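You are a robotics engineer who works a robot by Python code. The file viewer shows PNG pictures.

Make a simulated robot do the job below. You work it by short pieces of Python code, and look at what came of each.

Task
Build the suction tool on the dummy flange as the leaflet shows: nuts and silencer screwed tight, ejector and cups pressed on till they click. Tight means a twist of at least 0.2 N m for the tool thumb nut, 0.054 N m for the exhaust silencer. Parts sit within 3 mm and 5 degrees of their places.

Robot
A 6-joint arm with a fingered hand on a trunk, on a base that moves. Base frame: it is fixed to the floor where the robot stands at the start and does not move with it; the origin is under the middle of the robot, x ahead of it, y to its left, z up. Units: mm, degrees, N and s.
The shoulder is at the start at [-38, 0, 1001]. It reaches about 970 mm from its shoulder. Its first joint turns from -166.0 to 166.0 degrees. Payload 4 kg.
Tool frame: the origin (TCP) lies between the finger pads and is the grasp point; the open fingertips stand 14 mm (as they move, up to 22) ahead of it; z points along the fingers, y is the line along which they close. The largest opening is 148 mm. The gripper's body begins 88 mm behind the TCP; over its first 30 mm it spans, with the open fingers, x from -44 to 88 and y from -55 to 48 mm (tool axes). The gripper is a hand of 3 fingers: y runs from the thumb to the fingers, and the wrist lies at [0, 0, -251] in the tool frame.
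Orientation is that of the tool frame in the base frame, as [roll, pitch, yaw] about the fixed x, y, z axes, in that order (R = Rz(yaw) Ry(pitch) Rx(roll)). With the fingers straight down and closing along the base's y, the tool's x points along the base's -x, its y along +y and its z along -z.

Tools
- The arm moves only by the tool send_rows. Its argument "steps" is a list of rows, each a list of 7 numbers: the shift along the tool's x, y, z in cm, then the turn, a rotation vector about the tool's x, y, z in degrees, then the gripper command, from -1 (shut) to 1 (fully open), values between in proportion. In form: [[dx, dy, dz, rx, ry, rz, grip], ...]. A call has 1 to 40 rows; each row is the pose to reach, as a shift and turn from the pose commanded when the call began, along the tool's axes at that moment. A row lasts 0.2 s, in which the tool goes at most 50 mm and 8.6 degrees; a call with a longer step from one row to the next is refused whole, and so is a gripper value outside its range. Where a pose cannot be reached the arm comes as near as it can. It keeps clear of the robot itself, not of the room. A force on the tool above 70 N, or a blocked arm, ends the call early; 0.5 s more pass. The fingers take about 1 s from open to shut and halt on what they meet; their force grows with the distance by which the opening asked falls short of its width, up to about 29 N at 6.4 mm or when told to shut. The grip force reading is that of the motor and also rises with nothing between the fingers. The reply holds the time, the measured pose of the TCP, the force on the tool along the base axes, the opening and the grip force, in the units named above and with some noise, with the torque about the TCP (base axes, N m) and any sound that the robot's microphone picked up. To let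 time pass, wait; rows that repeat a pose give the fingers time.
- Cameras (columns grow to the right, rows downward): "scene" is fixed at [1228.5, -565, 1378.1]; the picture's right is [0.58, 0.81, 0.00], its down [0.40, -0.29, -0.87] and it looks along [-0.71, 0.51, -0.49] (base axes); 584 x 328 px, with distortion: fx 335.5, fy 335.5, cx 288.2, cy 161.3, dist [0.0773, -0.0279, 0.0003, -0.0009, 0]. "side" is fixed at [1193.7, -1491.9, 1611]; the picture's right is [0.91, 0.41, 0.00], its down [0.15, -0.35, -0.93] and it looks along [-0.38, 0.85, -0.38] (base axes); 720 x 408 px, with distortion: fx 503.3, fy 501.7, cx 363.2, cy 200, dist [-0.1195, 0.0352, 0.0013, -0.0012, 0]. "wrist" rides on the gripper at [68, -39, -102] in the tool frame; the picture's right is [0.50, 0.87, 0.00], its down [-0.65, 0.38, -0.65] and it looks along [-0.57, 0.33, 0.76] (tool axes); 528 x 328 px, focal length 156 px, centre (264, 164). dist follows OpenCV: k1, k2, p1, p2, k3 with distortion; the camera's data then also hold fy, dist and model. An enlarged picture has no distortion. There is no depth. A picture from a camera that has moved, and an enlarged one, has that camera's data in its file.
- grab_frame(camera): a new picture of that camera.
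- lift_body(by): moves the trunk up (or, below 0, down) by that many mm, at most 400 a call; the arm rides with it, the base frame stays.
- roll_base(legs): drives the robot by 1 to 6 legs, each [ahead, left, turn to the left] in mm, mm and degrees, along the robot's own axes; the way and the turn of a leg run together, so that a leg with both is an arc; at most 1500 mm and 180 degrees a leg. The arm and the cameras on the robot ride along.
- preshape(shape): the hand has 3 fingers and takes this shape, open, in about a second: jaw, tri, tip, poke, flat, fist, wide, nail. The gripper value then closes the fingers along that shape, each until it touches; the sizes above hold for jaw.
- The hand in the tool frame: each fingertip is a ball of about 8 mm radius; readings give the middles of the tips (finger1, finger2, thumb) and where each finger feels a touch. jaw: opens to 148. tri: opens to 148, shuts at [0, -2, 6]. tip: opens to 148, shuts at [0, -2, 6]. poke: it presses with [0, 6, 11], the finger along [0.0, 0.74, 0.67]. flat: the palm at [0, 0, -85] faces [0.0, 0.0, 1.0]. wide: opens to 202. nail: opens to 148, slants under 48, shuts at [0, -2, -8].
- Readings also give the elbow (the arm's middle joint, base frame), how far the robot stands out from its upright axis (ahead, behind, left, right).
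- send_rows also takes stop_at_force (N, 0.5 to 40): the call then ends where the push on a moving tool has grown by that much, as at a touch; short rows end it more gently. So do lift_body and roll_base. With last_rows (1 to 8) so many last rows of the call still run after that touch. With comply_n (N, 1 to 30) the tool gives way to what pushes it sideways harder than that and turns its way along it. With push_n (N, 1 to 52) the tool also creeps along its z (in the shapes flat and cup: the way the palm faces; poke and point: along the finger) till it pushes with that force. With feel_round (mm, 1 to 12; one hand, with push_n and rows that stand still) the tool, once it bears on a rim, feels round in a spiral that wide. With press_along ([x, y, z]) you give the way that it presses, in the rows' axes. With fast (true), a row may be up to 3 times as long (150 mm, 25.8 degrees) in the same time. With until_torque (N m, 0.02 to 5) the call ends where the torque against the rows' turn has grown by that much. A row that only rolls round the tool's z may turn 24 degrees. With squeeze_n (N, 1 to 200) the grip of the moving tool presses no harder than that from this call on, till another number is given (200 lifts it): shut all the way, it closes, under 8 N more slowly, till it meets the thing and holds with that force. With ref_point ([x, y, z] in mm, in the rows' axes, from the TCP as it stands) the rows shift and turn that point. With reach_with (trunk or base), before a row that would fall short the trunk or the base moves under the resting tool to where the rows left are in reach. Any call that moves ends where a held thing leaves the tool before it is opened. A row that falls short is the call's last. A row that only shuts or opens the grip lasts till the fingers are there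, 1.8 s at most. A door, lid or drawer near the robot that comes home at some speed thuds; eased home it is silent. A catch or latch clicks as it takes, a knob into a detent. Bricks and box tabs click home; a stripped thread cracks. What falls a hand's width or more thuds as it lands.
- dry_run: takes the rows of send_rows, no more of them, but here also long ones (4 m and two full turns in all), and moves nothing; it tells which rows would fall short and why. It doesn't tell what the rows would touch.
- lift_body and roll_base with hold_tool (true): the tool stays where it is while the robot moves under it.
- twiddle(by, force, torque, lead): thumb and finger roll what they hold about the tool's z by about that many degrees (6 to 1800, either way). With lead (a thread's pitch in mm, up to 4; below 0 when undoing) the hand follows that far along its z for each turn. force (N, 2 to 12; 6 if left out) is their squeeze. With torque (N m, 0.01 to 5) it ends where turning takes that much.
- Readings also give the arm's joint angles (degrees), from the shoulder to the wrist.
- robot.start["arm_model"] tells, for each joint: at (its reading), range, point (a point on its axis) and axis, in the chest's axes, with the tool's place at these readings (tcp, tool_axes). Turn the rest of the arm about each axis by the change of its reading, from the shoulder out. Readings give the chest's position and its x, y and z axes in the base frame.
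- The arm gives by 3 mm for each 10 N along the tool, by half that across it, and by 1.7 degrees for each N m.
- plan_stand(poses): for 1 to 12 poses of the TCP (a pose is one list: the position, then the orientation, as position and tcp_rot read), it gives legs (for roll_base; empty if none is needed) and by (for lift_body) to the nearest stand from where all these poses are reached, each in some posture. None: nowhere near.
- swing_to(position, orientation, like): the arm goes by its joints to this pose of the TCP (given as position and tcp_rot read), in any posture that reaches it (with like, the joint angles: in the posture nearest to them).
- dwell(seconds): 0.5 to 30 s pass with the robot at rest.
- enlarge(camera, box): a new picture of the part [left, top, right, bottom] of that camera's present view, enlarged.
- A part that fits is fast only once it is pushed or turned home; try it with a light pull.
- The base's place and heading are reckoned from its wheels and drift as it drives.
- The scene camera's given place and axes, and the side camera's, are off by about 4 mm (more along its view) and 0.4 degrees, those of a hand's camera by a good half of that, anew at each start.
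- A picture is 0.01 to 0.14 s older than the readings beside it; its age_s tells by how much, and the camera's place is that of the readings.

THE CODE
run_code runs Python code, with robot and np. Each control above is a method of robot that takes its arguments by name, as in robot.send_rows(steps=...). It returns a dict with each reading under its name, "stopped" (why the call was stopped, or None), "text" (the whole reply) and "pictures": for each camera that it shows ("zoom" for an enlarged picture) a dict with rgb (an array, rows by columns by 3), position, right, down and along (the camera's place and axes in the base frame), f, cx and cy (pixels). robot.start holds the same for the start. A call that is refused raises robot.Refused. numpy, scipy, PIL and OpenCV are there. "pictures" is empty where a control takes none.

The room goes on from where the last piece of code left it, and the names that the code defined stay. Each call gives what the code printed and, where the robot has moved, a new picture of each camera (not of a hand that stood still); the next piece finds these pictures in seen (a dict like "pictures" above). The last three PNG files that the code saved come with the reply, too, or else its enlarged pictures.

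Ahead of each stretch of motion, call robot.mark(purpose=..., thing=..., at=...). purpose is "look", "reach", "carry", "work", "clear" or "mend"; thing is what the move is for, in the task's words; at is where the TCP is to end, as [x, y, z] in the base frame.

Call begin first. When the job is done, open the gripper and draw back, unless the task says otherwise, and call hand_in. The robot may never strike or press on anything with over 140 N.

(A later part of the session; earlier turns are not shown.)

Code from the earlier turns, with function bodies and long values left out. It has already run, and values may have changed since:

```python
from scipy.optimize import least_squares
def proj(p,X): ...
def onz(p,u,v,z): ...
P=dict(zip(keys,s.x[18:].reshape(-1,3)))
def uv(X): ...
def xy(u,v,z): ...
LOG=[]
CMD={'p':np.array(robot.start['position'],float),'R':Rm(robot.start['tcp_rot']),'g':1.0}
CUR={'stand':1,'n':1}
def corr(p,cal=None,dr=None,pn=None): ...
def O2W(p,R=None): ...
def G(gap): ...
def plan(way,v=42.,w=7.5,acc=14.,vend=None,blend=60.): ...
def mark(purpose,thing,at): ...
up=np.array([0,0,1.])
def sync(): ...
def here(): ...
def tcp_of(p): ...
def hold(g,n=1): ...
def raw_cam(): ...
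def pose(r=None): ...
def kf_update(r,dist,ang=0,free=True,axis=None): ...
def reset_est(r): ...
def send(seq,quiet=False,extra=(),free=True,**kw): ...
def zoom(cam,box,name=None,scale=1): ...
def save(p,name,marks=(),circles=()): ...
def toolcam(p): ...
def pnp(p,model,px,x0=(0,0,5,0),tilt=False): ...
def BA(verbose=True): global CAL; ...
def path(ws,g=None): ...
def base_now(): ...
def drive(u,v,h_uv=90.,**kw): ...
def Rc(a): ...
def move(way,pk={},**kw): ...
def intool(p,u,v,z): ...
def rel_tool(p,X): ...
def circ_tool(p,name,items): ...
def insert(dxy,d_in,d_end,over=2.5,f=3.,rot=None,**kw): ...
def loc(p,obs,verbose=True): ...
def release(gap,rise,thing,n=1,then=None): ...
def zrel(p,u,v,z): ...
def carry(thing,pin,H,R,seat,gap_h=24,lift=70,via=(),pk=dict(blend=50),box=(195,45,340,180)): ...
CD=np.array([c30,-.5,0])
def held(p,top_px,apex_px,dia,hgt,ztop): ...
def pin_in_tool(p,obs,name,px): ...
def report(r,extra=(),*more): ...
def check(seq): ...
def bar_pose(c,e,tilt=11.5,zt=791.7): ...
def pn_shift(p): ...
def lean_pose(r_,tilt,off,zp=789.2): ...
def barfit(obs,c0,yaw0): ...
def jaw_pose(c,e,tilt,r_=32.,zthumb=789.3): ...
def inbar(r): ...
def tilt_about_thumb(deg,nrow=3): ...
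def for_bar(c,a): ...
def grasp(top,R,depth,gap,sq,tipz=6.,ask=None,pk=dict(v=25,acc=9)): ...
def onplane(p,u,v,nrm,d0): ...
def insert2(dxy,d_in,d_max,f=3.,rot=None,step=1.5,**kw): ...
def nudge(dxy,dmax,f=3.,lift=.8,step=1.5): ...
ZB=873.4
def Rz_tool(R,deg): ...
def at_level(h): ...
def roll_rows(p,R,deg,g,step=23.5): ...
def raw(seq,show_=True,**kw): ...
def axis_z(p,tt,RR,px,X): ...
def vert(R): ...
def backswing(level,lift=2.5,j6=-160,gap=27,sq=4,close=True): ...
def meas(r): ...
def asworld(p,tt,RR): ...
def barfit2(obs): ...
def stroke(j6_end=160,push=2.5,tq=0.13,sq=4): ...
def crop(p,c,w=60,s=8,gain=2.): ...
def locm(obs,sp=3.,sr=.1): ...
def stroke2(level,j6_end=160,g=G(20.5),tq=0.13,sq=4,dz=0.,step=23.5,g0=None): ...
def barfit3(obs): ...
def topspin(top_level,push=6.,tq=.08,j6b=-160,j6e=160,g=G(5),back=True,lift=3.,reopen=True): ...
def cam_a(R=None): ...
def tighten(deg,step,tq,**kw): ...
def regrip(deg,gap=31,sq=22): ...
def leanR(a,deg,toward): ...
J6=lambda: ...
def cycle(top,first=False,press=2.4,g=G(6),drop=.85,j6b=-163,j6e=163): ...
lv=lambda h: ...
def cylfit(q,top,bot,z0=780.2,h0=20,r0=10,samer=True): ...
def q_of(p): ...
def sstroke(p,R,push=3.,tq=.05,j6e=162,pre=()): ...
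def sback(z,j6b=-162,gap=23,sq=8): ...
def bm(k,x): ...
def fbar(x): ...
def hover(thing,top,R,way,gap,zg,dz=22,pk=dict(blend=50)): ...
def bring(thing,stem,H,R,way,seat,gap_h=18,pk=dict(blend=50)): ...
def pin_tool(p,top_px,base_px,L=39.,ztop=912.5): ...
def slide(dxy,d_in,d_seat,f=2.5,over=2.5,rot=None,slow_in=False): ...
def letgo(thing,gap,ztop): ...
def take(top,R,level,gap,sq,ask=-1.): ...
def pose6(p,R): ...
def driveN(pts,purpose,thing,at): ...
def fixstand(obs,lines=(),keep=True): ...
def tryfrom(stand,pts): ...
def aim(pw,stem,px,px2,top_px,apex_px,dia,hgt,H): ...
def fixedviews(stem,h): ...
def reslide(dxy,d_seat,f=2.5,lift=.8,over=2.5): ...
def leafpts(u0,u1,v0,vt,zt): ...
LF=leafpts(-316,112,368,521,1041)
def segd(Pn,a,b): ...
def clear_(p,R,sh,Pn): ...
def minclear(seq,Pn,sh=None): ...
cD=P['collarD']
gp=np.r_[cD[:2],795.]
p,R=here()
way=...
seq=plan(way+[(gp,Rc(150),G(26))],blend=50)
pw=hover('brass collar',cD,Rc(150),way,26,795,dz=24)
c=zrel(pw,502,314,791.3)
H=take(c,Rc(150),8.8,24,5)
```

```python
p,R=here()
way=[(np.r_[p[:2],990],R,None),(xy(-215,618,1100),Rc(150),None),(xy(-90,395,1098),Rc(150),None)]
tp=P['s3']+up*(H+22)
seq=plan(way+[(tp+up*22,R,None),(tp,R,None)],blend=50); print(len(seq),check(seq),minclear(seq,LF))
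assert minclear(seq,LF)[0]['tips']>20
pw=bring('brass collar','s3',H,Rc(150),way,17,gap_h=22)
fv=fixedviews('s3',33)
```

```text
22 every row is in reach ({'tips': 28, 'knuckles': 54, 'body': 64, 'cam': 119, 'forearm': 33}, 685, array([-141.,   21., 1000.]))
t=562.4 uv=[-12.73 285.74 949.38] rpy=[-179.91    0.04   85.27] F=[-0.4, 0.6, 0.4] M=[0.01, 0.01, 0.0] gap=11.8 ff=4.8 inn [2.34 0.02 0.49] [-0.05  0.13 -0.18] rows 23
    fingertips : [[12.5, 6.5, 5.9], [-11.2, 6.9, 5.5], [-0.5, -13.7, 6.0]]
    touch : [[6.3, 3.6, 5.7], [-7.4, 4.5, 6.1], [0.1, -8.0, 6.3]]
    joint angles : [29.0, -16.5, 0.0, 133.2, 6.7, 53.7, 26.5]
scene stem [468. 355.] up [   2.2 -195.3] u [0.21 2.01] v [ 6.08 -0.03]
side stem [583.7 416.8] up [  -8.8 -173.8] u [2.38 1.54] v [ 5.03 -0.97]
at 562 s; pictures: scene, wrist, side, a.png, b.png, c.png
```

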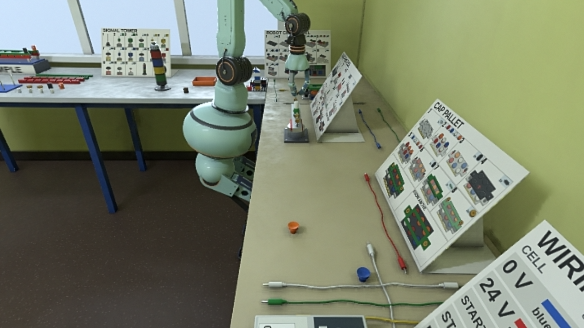

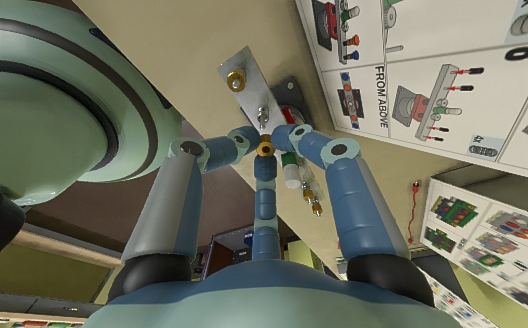

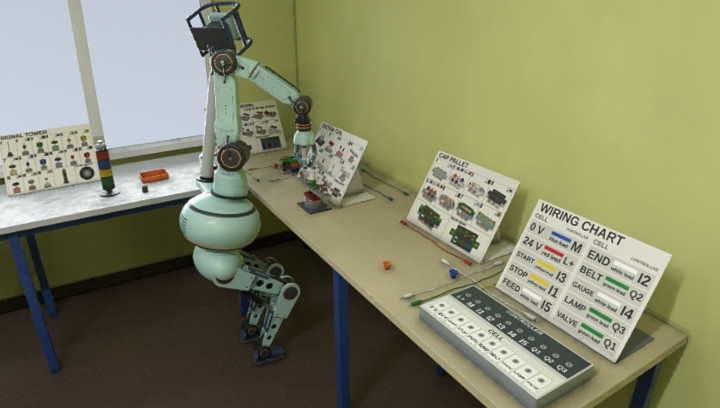

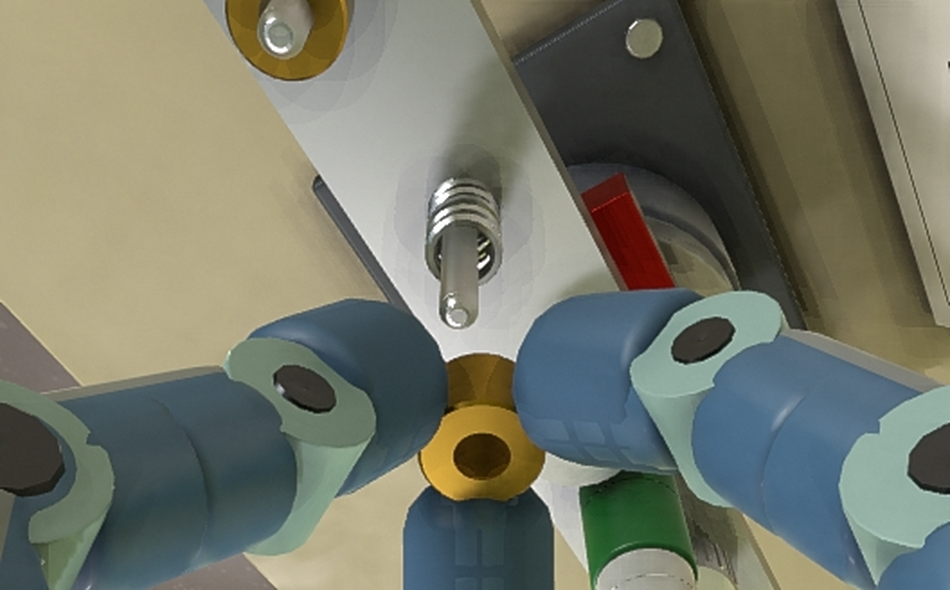

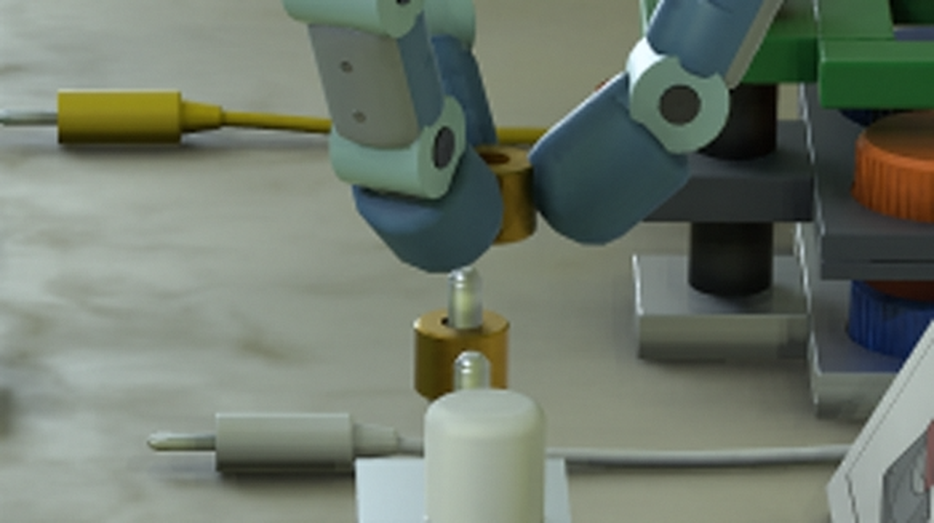

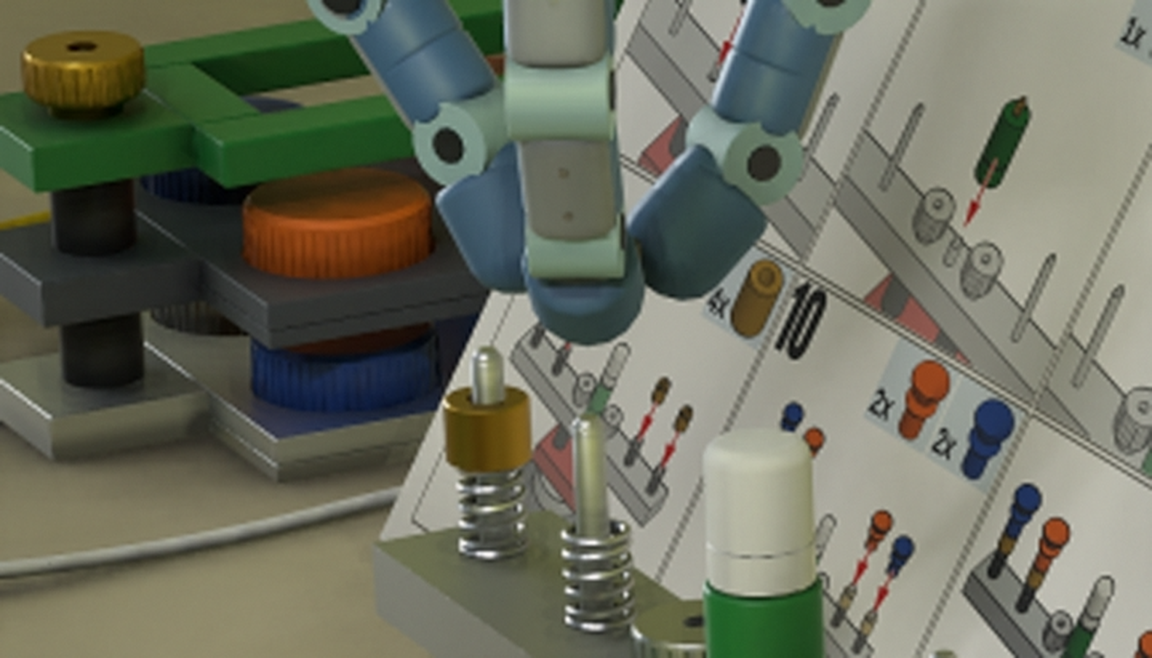

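```python
a,tt,bb,zt=aim(pw,'s3',(457,316),(280,37),(482,455),(481,353),15.7,11,H)
def fuse(a,bb,dv,a_cam=150,bias=-.8):
    """lateral from the wrist camera, along-view from wrist (with bias) and the scene camera's dv"""
    t,R=here(); d=a[:2]-bb[:2]; c=np.array([.866,-.5]); l=np.array([.5,.866])
    w=lambda x:uv(R@np.r_[x,0]+xy(0,0,0))[:2]
    lat=d@l; s1=d@c+bias
    if dv is not None and abs(w(c)[1])>.3:
        s2=(dv-lat*w(l)[1])/w(c)[1]; k=min(.8,abs(w(c)[1])); s=(1-k)*s1+k*s2
    else: s2=None; s=s1
    print('lat',round(lat,2),'along',round(s1,2),s2,'uv',w(lat*l+s*c).round(2)); return lat*l+s*c
dxy=fuse(a,(tt+bb)/2,-2.7)
```

```text
-1.5 [ 0.09 -3.49 35.38] 43.3
0 [-0.61 -3.1  36.88] 43.78
1.5 [-1.32 -2.71 38.38] 44.26
held top [0.   0.34 3.48] bottom [ 0.1   0.22 14.48]
dxy [-0.71 -3.33] top offset uv [-2.68 -2.25]
lat -3.26 along 0.32 0.24077867736713268 uv [-1.88 -2.68]
at 562 s; pictures: none, as the robot has not moved
```

```python
din=zt-H+.3; dxy=dxy+np.array([-.35,-.2])
d=slide(dxy,din,din+22,slow_in=True,f=3.2)
pw=zoom('wrist',(220,80,310,170),'a.png',1.8)
```

```text
t=564.6 uv=[-15.21 282.58 926.87] rpy=[-179.97    0.03   85.25] F=[0.6, -1.3, 1.9] M=[-0.03, 0.0, 0.01] gap=11.9 ff=5.0 inn [-1.36  0.7  24.68] [-0.05  0.07 -0.06]
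    STOP stopped in row 9: the force on the tool changed by as much as was asked; the commanded pos
    fingertips : [[12.5, 6.5, 5.9], [-11.2, 6.9, 5.5], [-0.5, -13.7, 6.0]]
    touch : [[6.6, 4.0, 6.3], [-7.5, 4.6, 6.4], [0.7, -8.6, 5.3]]
    went down 22.5 pin at 22.7 seat at 44.7
at 565 s; pictures: scene, wrist, side, a.png
```

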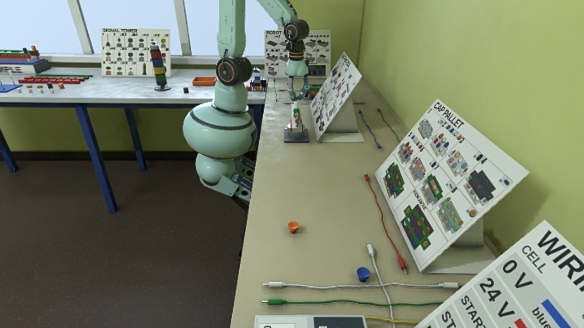

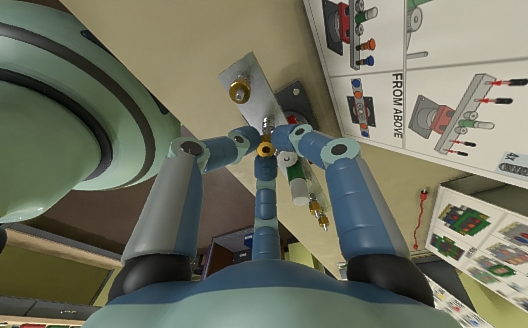

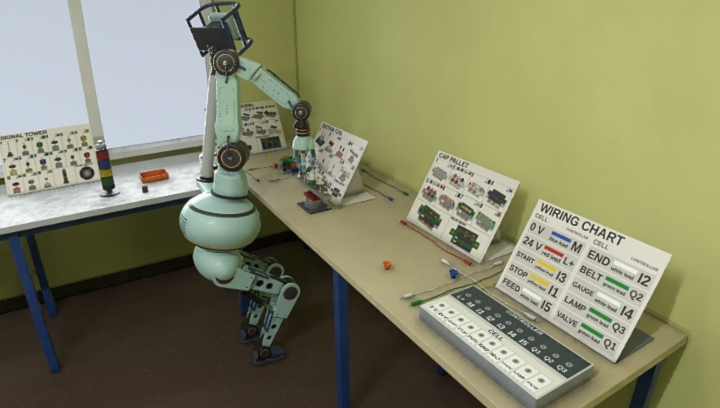

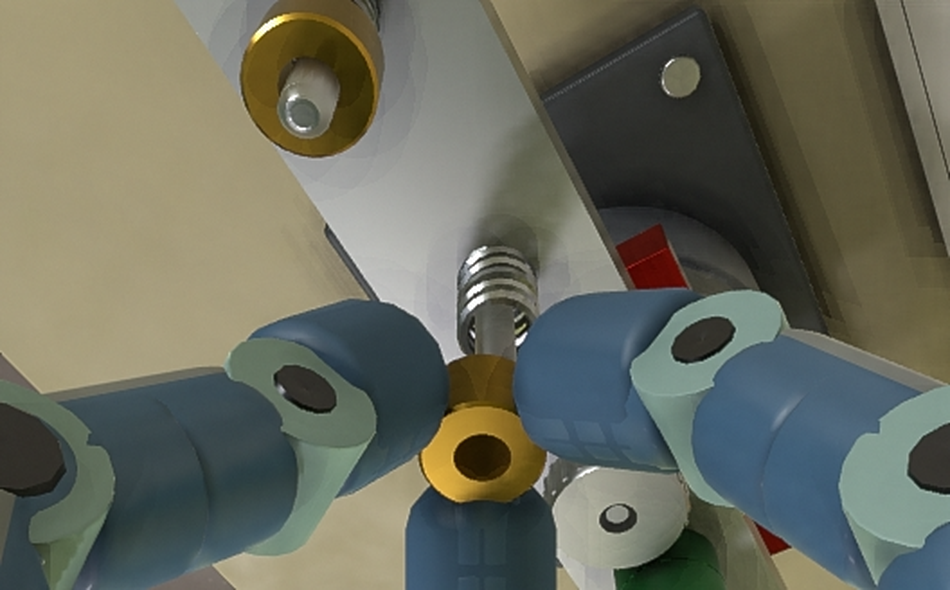

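```python
t,R=here(); zt=t[2]-912.5
tt,bb=held(pw,(482,456),(481,354),15.7,11,H-11)
a=intool(pw,496,345,zt+17); print(a)
s4=intool(pw,303,112,zt); dirb=R.T@(P['s3']-P['s4']); print('s3 from s4',s4+dirb)
fv=fixedviews('s3',11)
```

```text
held top [-0.13  0.42  3.48] bottom [-0.03  0.3  14.48]
[ 0.75  2.67 31.37]
s3 from s4 [ 0.71  2.64 14.36]
scene stem [468.  291.3] up [  0.7 -64.6] u [0.21 2.01] v [ 6.08 -0.03]
side stem [580.7 360.2] up [ -2.9 -57.7] u [2.38 1.54] v [ 5.03 -0.97]
at 565 s; pictures: b.png, c.png
```

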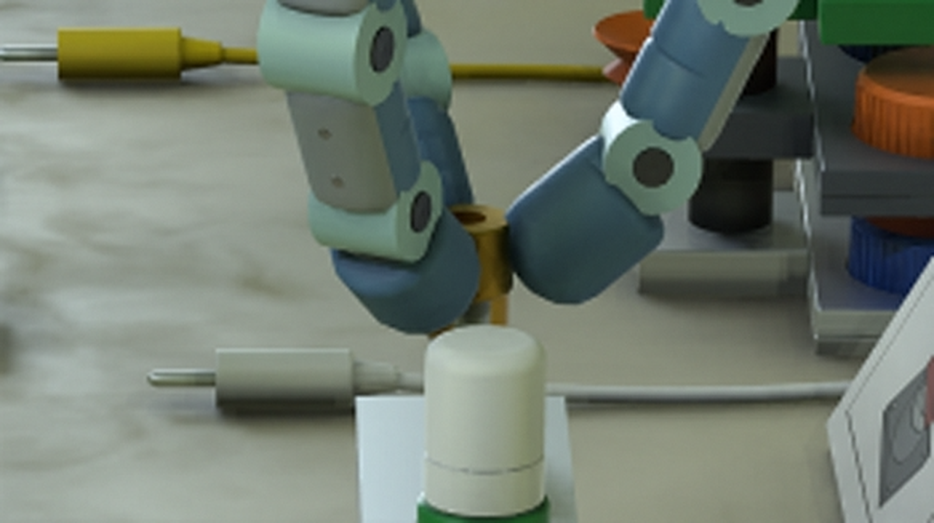

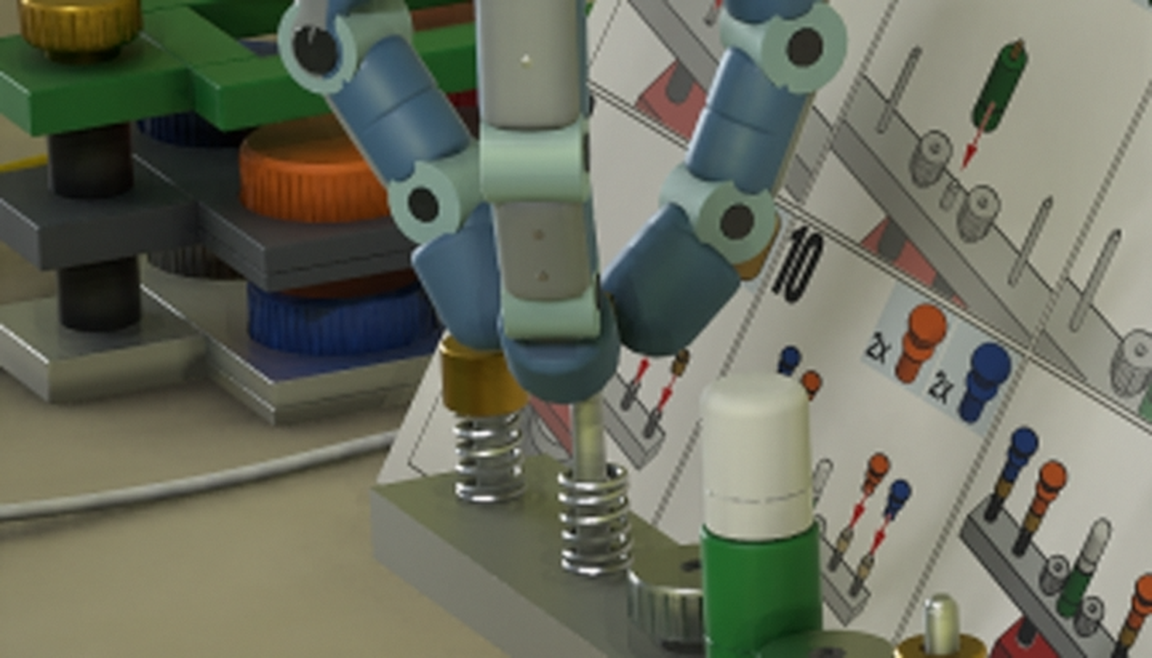

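```python
mark('mend','brass collar',np.r_[P['s3'][:2],ZB+17+H])
d=reslide((0.0,2.4),22,f=3)
pw=zoom('wrist',(220,80,310,170),'a.png',1.8)
```

```text
t=568.0 uv=[-12.75 283.95 905.85] rpy=[-179.97    0.03   85.23] F=[-0.5, -1.2, 1.5] M=[0.04, 0.0, -0.01] gap=11.9 ff=5.6 inn [ 1.41 -0.23  3.48] [ 0.    0.01 -0.06]
    STOP stopped in row 13: the force on the tool changed by as much as was asked; the commanded po
    fingertips : [[12.5, 6.5, 5.9], [-11.2, 6.9, 5.5], [-0.5, -13.7, 6.0]]
    touch : [[7.0, 3.5, 5.8], [-6.1, 5.0, 5.8], [-0.3, -8.0, 6.0]]
    went down 21.0 seat at 22
at 568 s; pictures: scene, wrist, side, a.png
```

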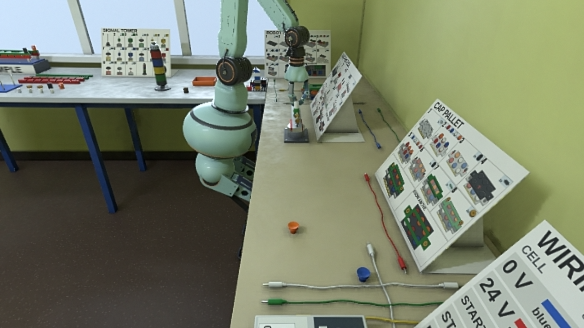

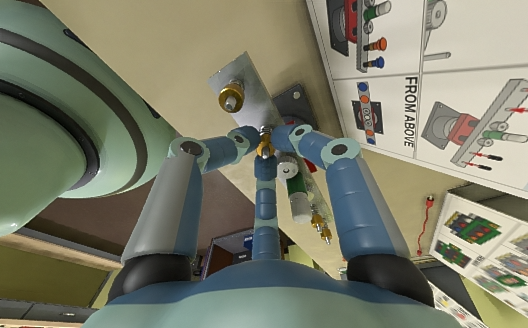

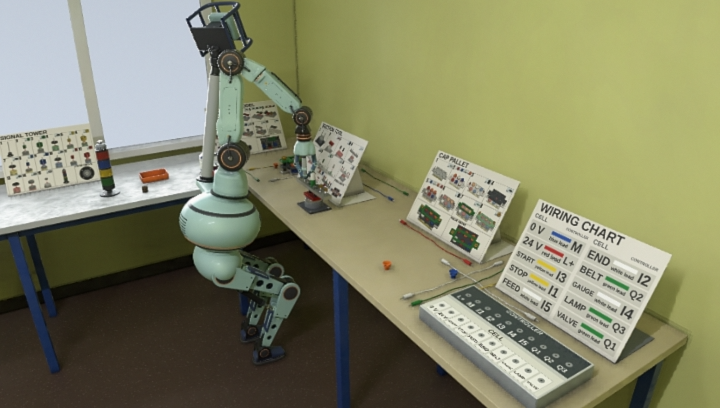

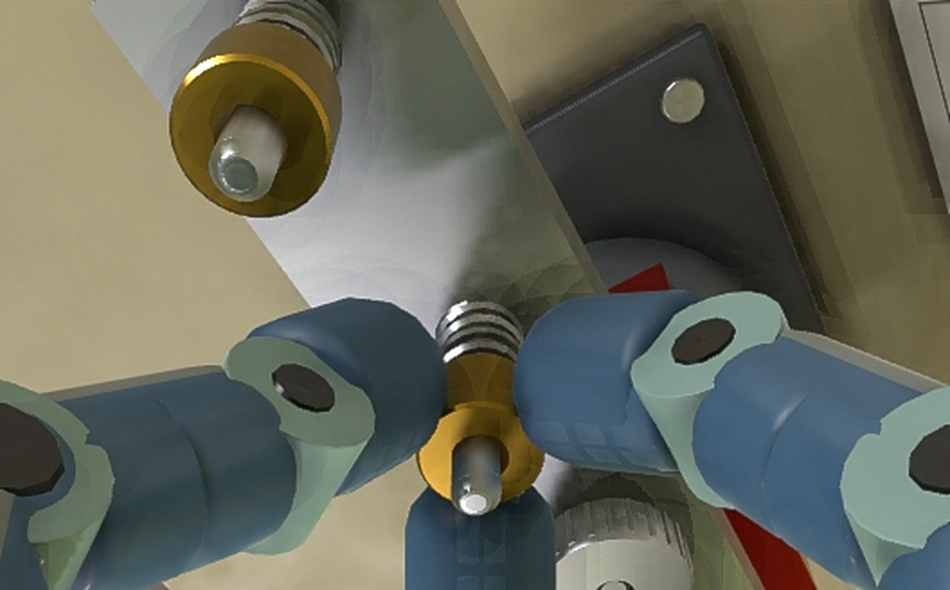

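```python
za=zoom('scene',(284,219,304,237),'a.png',1.7)
zb=zoom('wrist',(335,0,430,150),'b.png',1.8)
zc=zoom('side',(378,256,398,274),'c.png',1.4)
for q in (za,zc):
    qq=corr(q); base=np.r_[P['orangeA'][:2],780.2]; A=proj(qq,base); print(A,proj(qq,base+up*10)-A,proj(qq,base+10*q['right'])-A)
```

```text
[482.23 368.59] [  0.75 -79.03] [102.11   0.15]
[484.13 359.13] [  0.87 -54.94] [62.8 -0.2]
at 568 s; pictures: a.png, b.png, c.png
```

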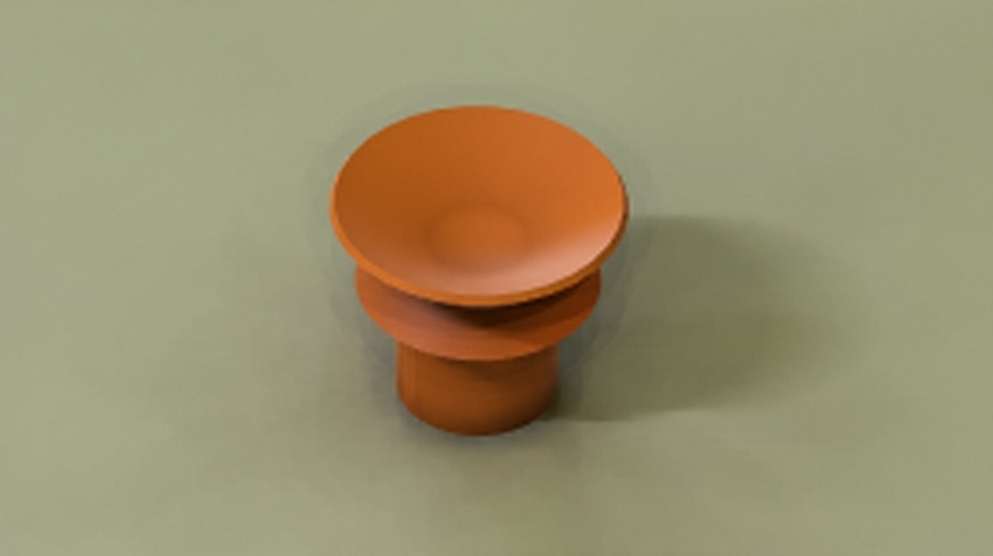

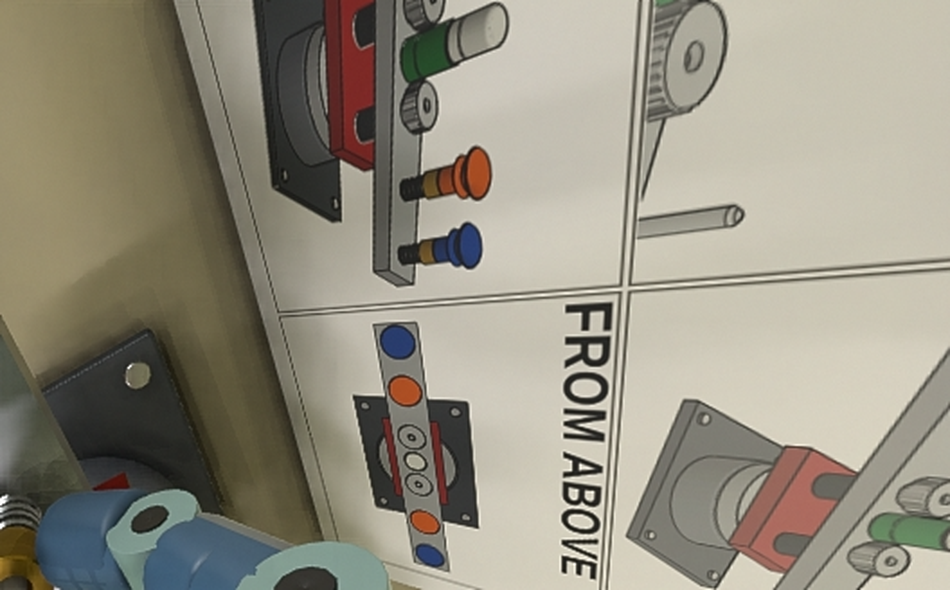

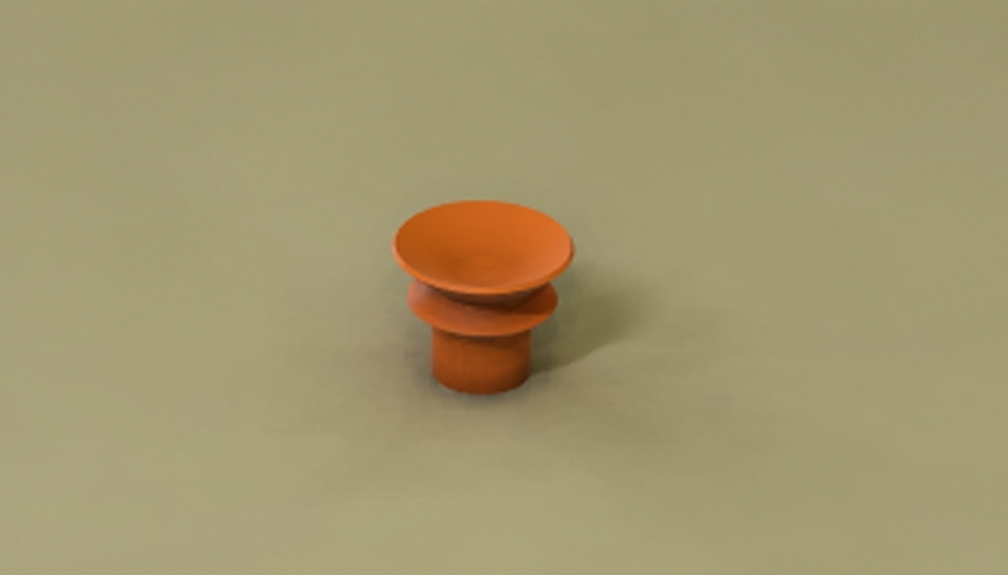

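```python
letgo('brass collar',22,945)
p,R=here()
pw=hover('orange cup',P['orangeB'],Rc(150),[(xy(-200,320,950),Rc(150),G(32)),(xy(-440,340,935),Rc(150),G(40))],40,780.2+6+15.2,dz=24)
z2=zoom('side',(300,168,334,198),'c.png',1.2)
```

```text
t=569.9 uv=[-12.84 283.91 944.69] rpy=[-179.96    0.01   85.22] F=[-0.4, 0.3, 0.8] M=[0.01, -0.01, -0.01] gap=21.3 ff=0.0 inn [-0.39  0.07 -0.87] [ 0.04  0.03 -0.03] rows 5
t=574.0 uv=[-515.01  342.5   824.89] rpy=[-179.92    0.1    85.8 ] F=[-0.9, -0.3, 0.0] M=[-0.01, 0.0, 0.01] gap=38.9 ff=0.0 inn [-2.37 -2.49 -0.85] [-0.1   0.08  0.4 ] rows 19
    joint angles : [-52.5, 24.5, 0.0, 105.0, -12.7, 44.4, 119.7]
at 574 s; pictures: scene, wrist, side, a.png, c.png
```

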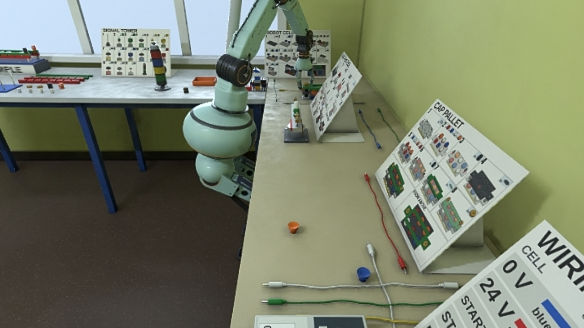

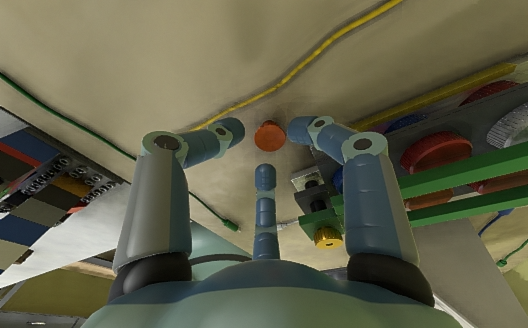

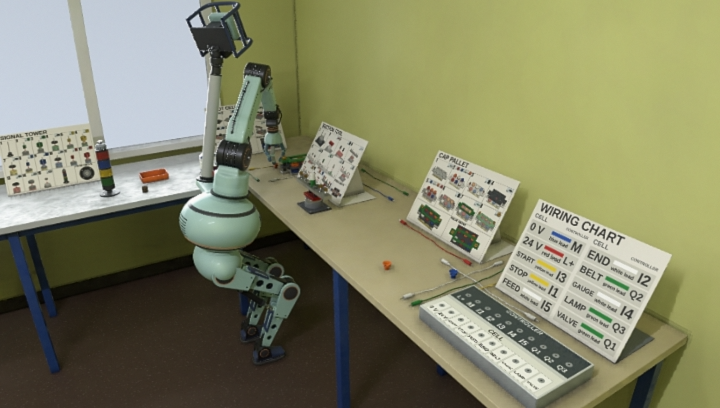

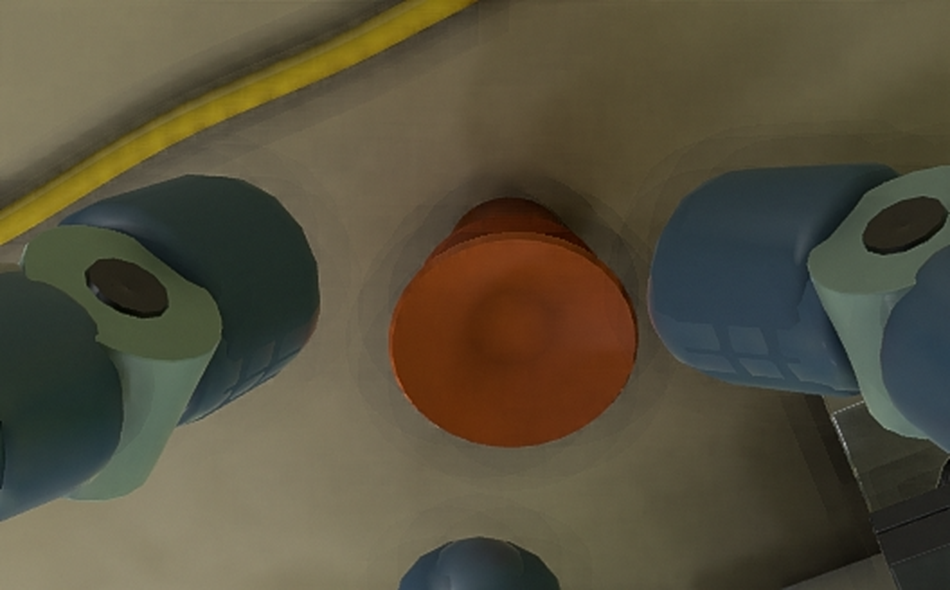

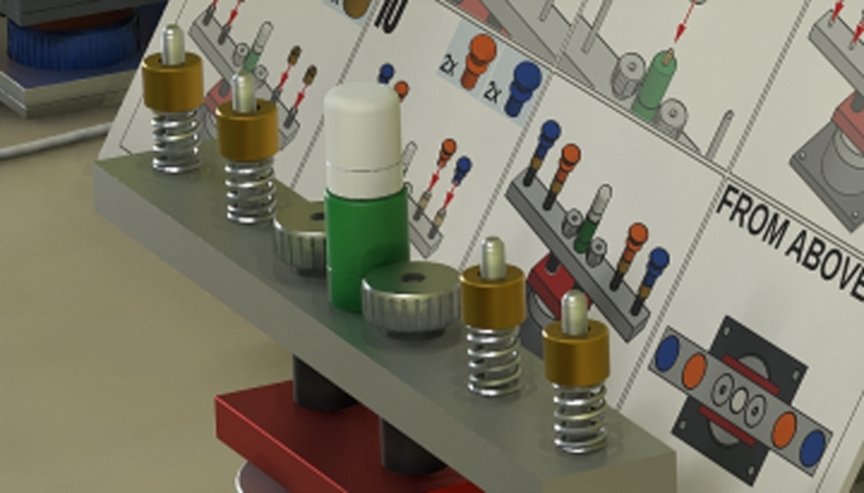

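```python
def lipfit(p,pts,z=802.):
    X=np.array([zrel(p,*q,z) for q in pts]); s=least_squares(lambda x:np.linalg.norm(X[:,:2]-x[:2],axis=1)-x[2],np.r_[X[:,:2].mean(0),14.5])
    c=np.r_[s.x[:2],z]; print('lip',uv(c),'dia',round(2*s.x[2],1),s.fun.round(1)); return c
c=lipfit(pw,[(389,340),(638,335),(512,233),(514,447)])
nb=zrel(pw,508,197,780.2); print('neck apex',uv(nb)[:2]-uv(c)[:2],np.linalg.norm(nb[:2]-c[:2]))
q=seen['wrist']; q=dict(q); q.update(s=1,cam='wrist',stand=CUR['stand'],pid=-1)
for px,z in(((291,178),790),((296,193),822),((299,219),853),((318,167),790)):
    print(px,(uv(onz(corr(q),*px,z))-uv(c))[:2].round())
```

```text
lip [-510.76  344.72  802.  ] dia 29.0 [-0. -0.  0.  0.]
neck apex [-7.34  3.9 ] 8.306491873405394
(291, 178) [68. -8.]
(296, 193) [58. -2.]
(299, 219) [54. -3.]
(318, 167) [67. 27.]
at 574 s; pictures: none, as the robot has not moved
```

```python
H=take(c,Rc(150),15.2,37,8); print(H)
pw=zoom('wrist',(220,90,310,180),'a.png',1.8)
q=dict(seen['scene']); q.update(s=1,cam='scene',stand=CUR['stand'],pid=-1); cc=proj(corr(q),c)
z2=zoom('scene',(cc[0]-4,cc[1]-4,cc[0]+4,cc[1]+4),'b.png',1.6)
```

```text
resid [-0.04  0.78]
t=576.8 uv=[-510.58  344.51  801.41] rpy=[-179.95    0.03   85.34] F=[0.4, -0.1, 0.3] M=[-0.03, 0.01, 0.02] gap=22.8 ff=7.6 inn [ 0.08 -0.64  0.03] [-0.04  0.11 -0.12] rows 3
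    mean force : [-0.56, 0.21, -0.32]
    fingertips : [[15.5, 9.1, 4.6], [-15.8, 8.7, 4.6], [0.0, -19.5, 5.3]]
    touch : [[11.2, 6.6, 4.4], [-10.8, 7.2, 4.8], [0.4, -12.2, 4.5]]
21.21320681938596
at 577 s; pictures: scene, wrist, side, a.png, b.png
```

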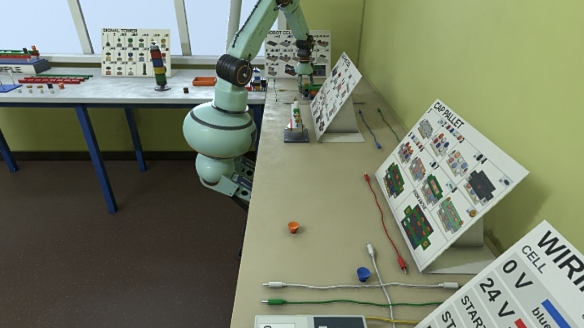

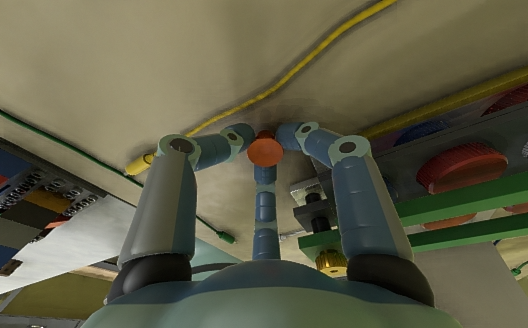

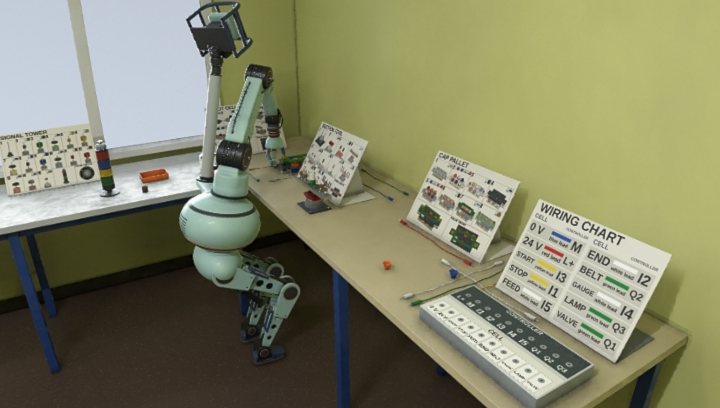

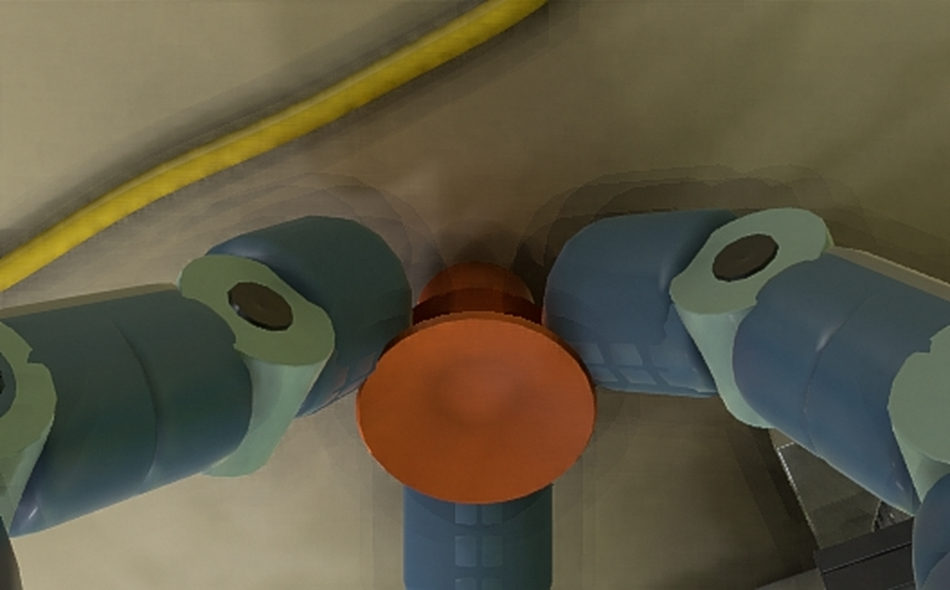

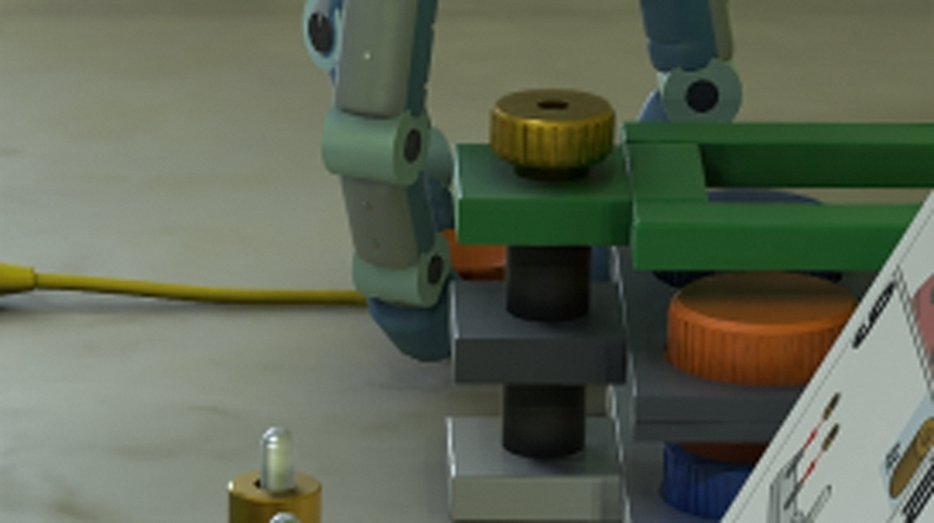

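```python
p,R=here()
pw=bring('orange cup','s3',H,Rc(150),[(np.r_[p[:2],935],R,None),(xy(-400,340,950),Rc(150),None),(xy(-190,320,965),Rc(150),None)],28,gap_h=7,pk=dict(blend=40))
fv=fixedviews('s3',7)
```

```text
t=581.1 uv=[-14.73 285.   941.69] rpy=[-179.9     0.07   85.34] F=[-0.5, 0.6, -0.7] M=[-0.01, 0.0, 0.0] gap=22.6 ff=8.1 inn [-1.02  0.89  1.43] [-0.08  0.15 -0.09] rows 20
    fingertips : [[15.3, 8.8, 6.5], [-16.1, 7.6, 5.0], [0.1, -17.5, 5.3]]
    touch : [[11.2, 7.1, 3.6], [-10.7, 6.4, 4.0], [-0.1, -12.5, 3.1]]
    joint angles : [28.4, -16.3, 0.0, 134.3, 6.6, 52.4, 27.0]
scene stem [467. 279.] up [  0.5 -41. ] u [0.21 2.01] v [ 6.08 -0.03]
side stem [578.6 348.8] up [ -1.9 -36.7] u [2.38 1.54] v [ 5.03 -0.97]
at 581 s; pictures: scene, wrist, side, a.png, b.png, c.png
```

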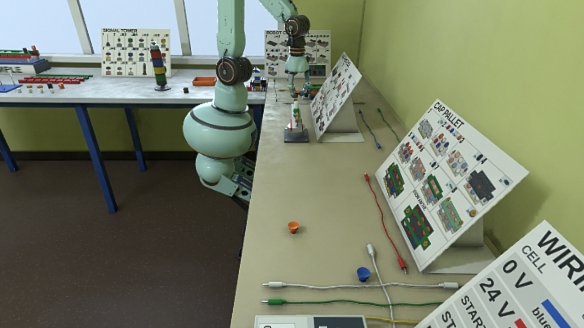

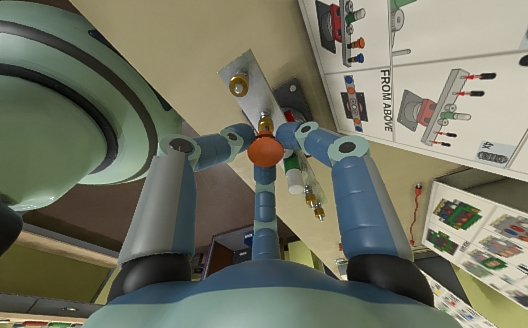

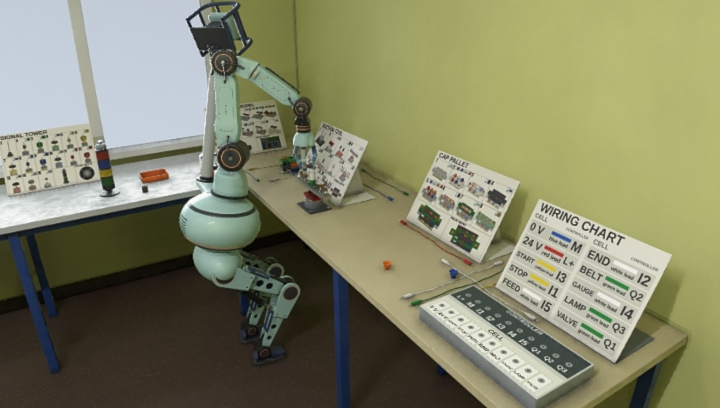

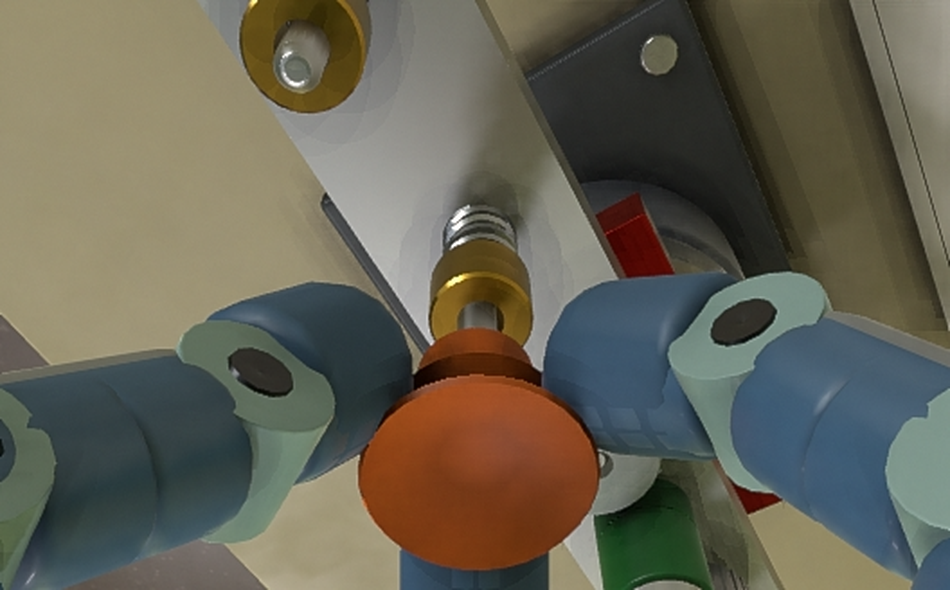

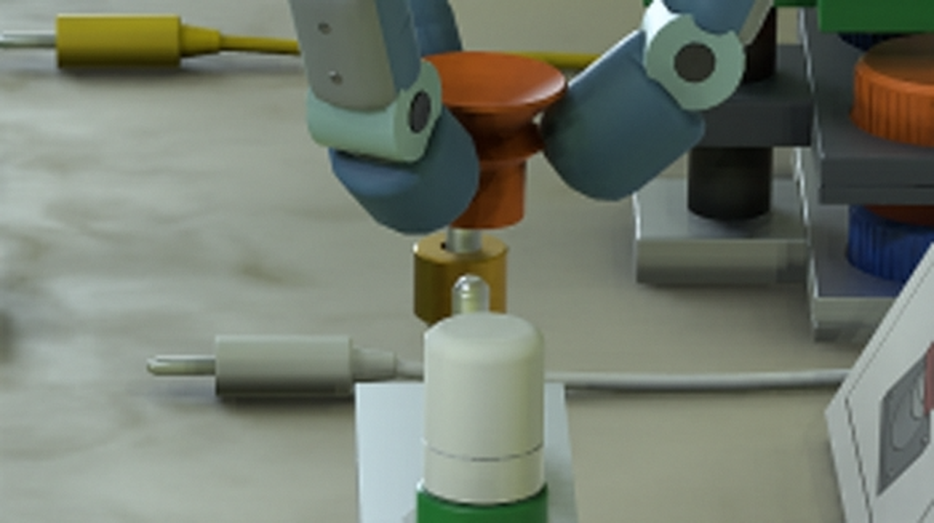

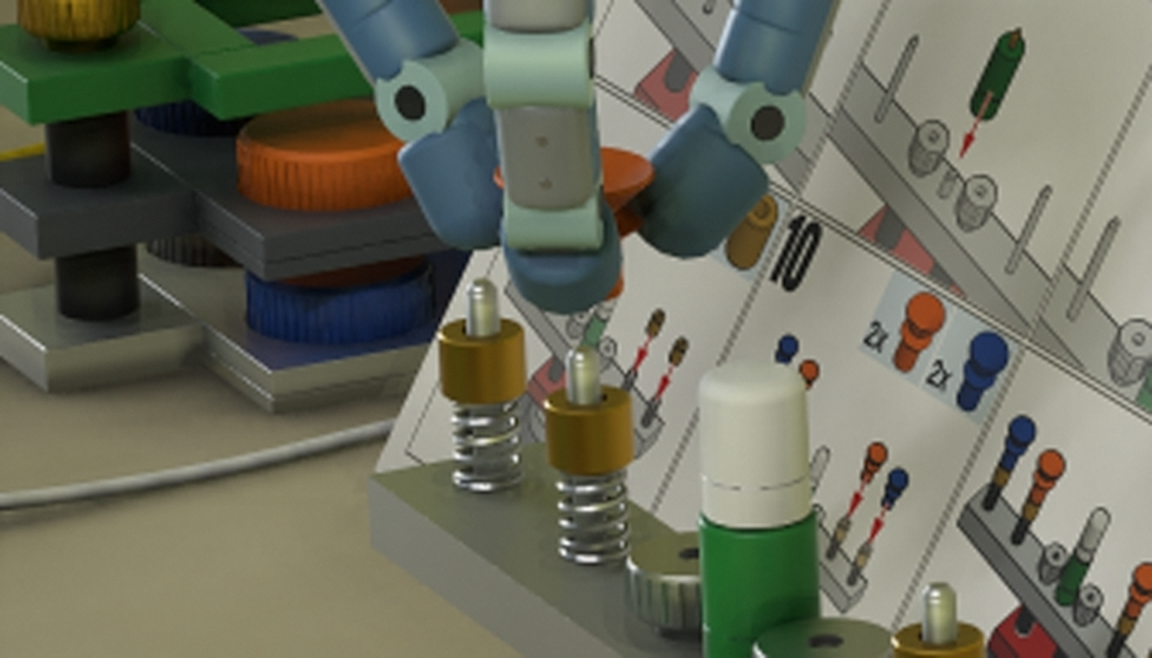

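```python
def cupin(pw,lip,apex,H):
    X=np.array([intool(pw,*q,H-21.8) for q in lip]); s=least_squares(lambda x:np.linalg.norm(X[:,:2]-x[:2],axis=1)-x[2],np.r_[X[:,:2].mean(0),14.5])
    b=intool(pw,*apex,H)-CD*8.2; print('lip',s.x.round(2),'neck',b.round(2)); return s.x,b
t,R=here(); zt=t[2]-912.5
lp,bb=cupin(pw,[(359,470),(599,470),(480,376),(479,570)],(478,328),H)
s4=intool(pw,295,70,zt); a=s4+R.T@(P['s3']-P['s4']); print('stem',a,'shaft',intool(pw,480,318,zt+11))
dxy=fuse(a,bb,-.95)
```

```text
lip [-0.97  0.42 14.64] neck [-0.5   0.21 21.21]
stem [-0.68  0.23 29.15] shaft [-0.72  0.95 40.19]
lat -0.06 along -0.97 -1.7873988140772539 uv [ 1.16 -0.74]
at 581 s; pictures: none, as the robot has not moved
```

```python
din=zt-H
mark('work','orange cup',np.r_[P['s3'][:2],ZB+28+H])
r=insert2((-1.4,.9),din,din+11.1+2.5,f=4,rot=vert(CMD['R']),step=1.6)
pw=zoom('wrist',(220,80,310,170),'a.png',1.8)
fv=fixedviews('s3',0)
```

```text
t=584.3 uv=[-13.05 284.16 923.21] rpy=[-179.98    0.04   85.29] F=[-1.7, 0.4, -1.2] M=[0.0, 0.03, -0.02] gap=23.7 ff=7.9 inn [ 0.32 -0.47  3.  ] [-0.08  0.05 -0.1 ]
    STOP stopped in row 12: the force on the tool changed by as much as was asked; the commanded po
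    fingertips : [[15.9, 9.0, 4.6], [-14.3, 9.3, 4.7], [0.1, -17.5, 5.3]]
    touch : [[11.3, 5.3, 3.9], [-10.0, 6.7, 2.5], [0.1, -13.0, 3.4]]
    heard : snap
    went down 18.5 tip of pin at 8.0
scene stem [467.  258.5] up [0. 0.] u [0.21 2.01] v [ 6.08 -0.03]
side stem [578.6 329.3] up [0. 0.] u [2.38 1.54] v [ 5.03 -0.97]
at 584 s; pictures: scene, wrist, side, a.png, b.png, c.png
```

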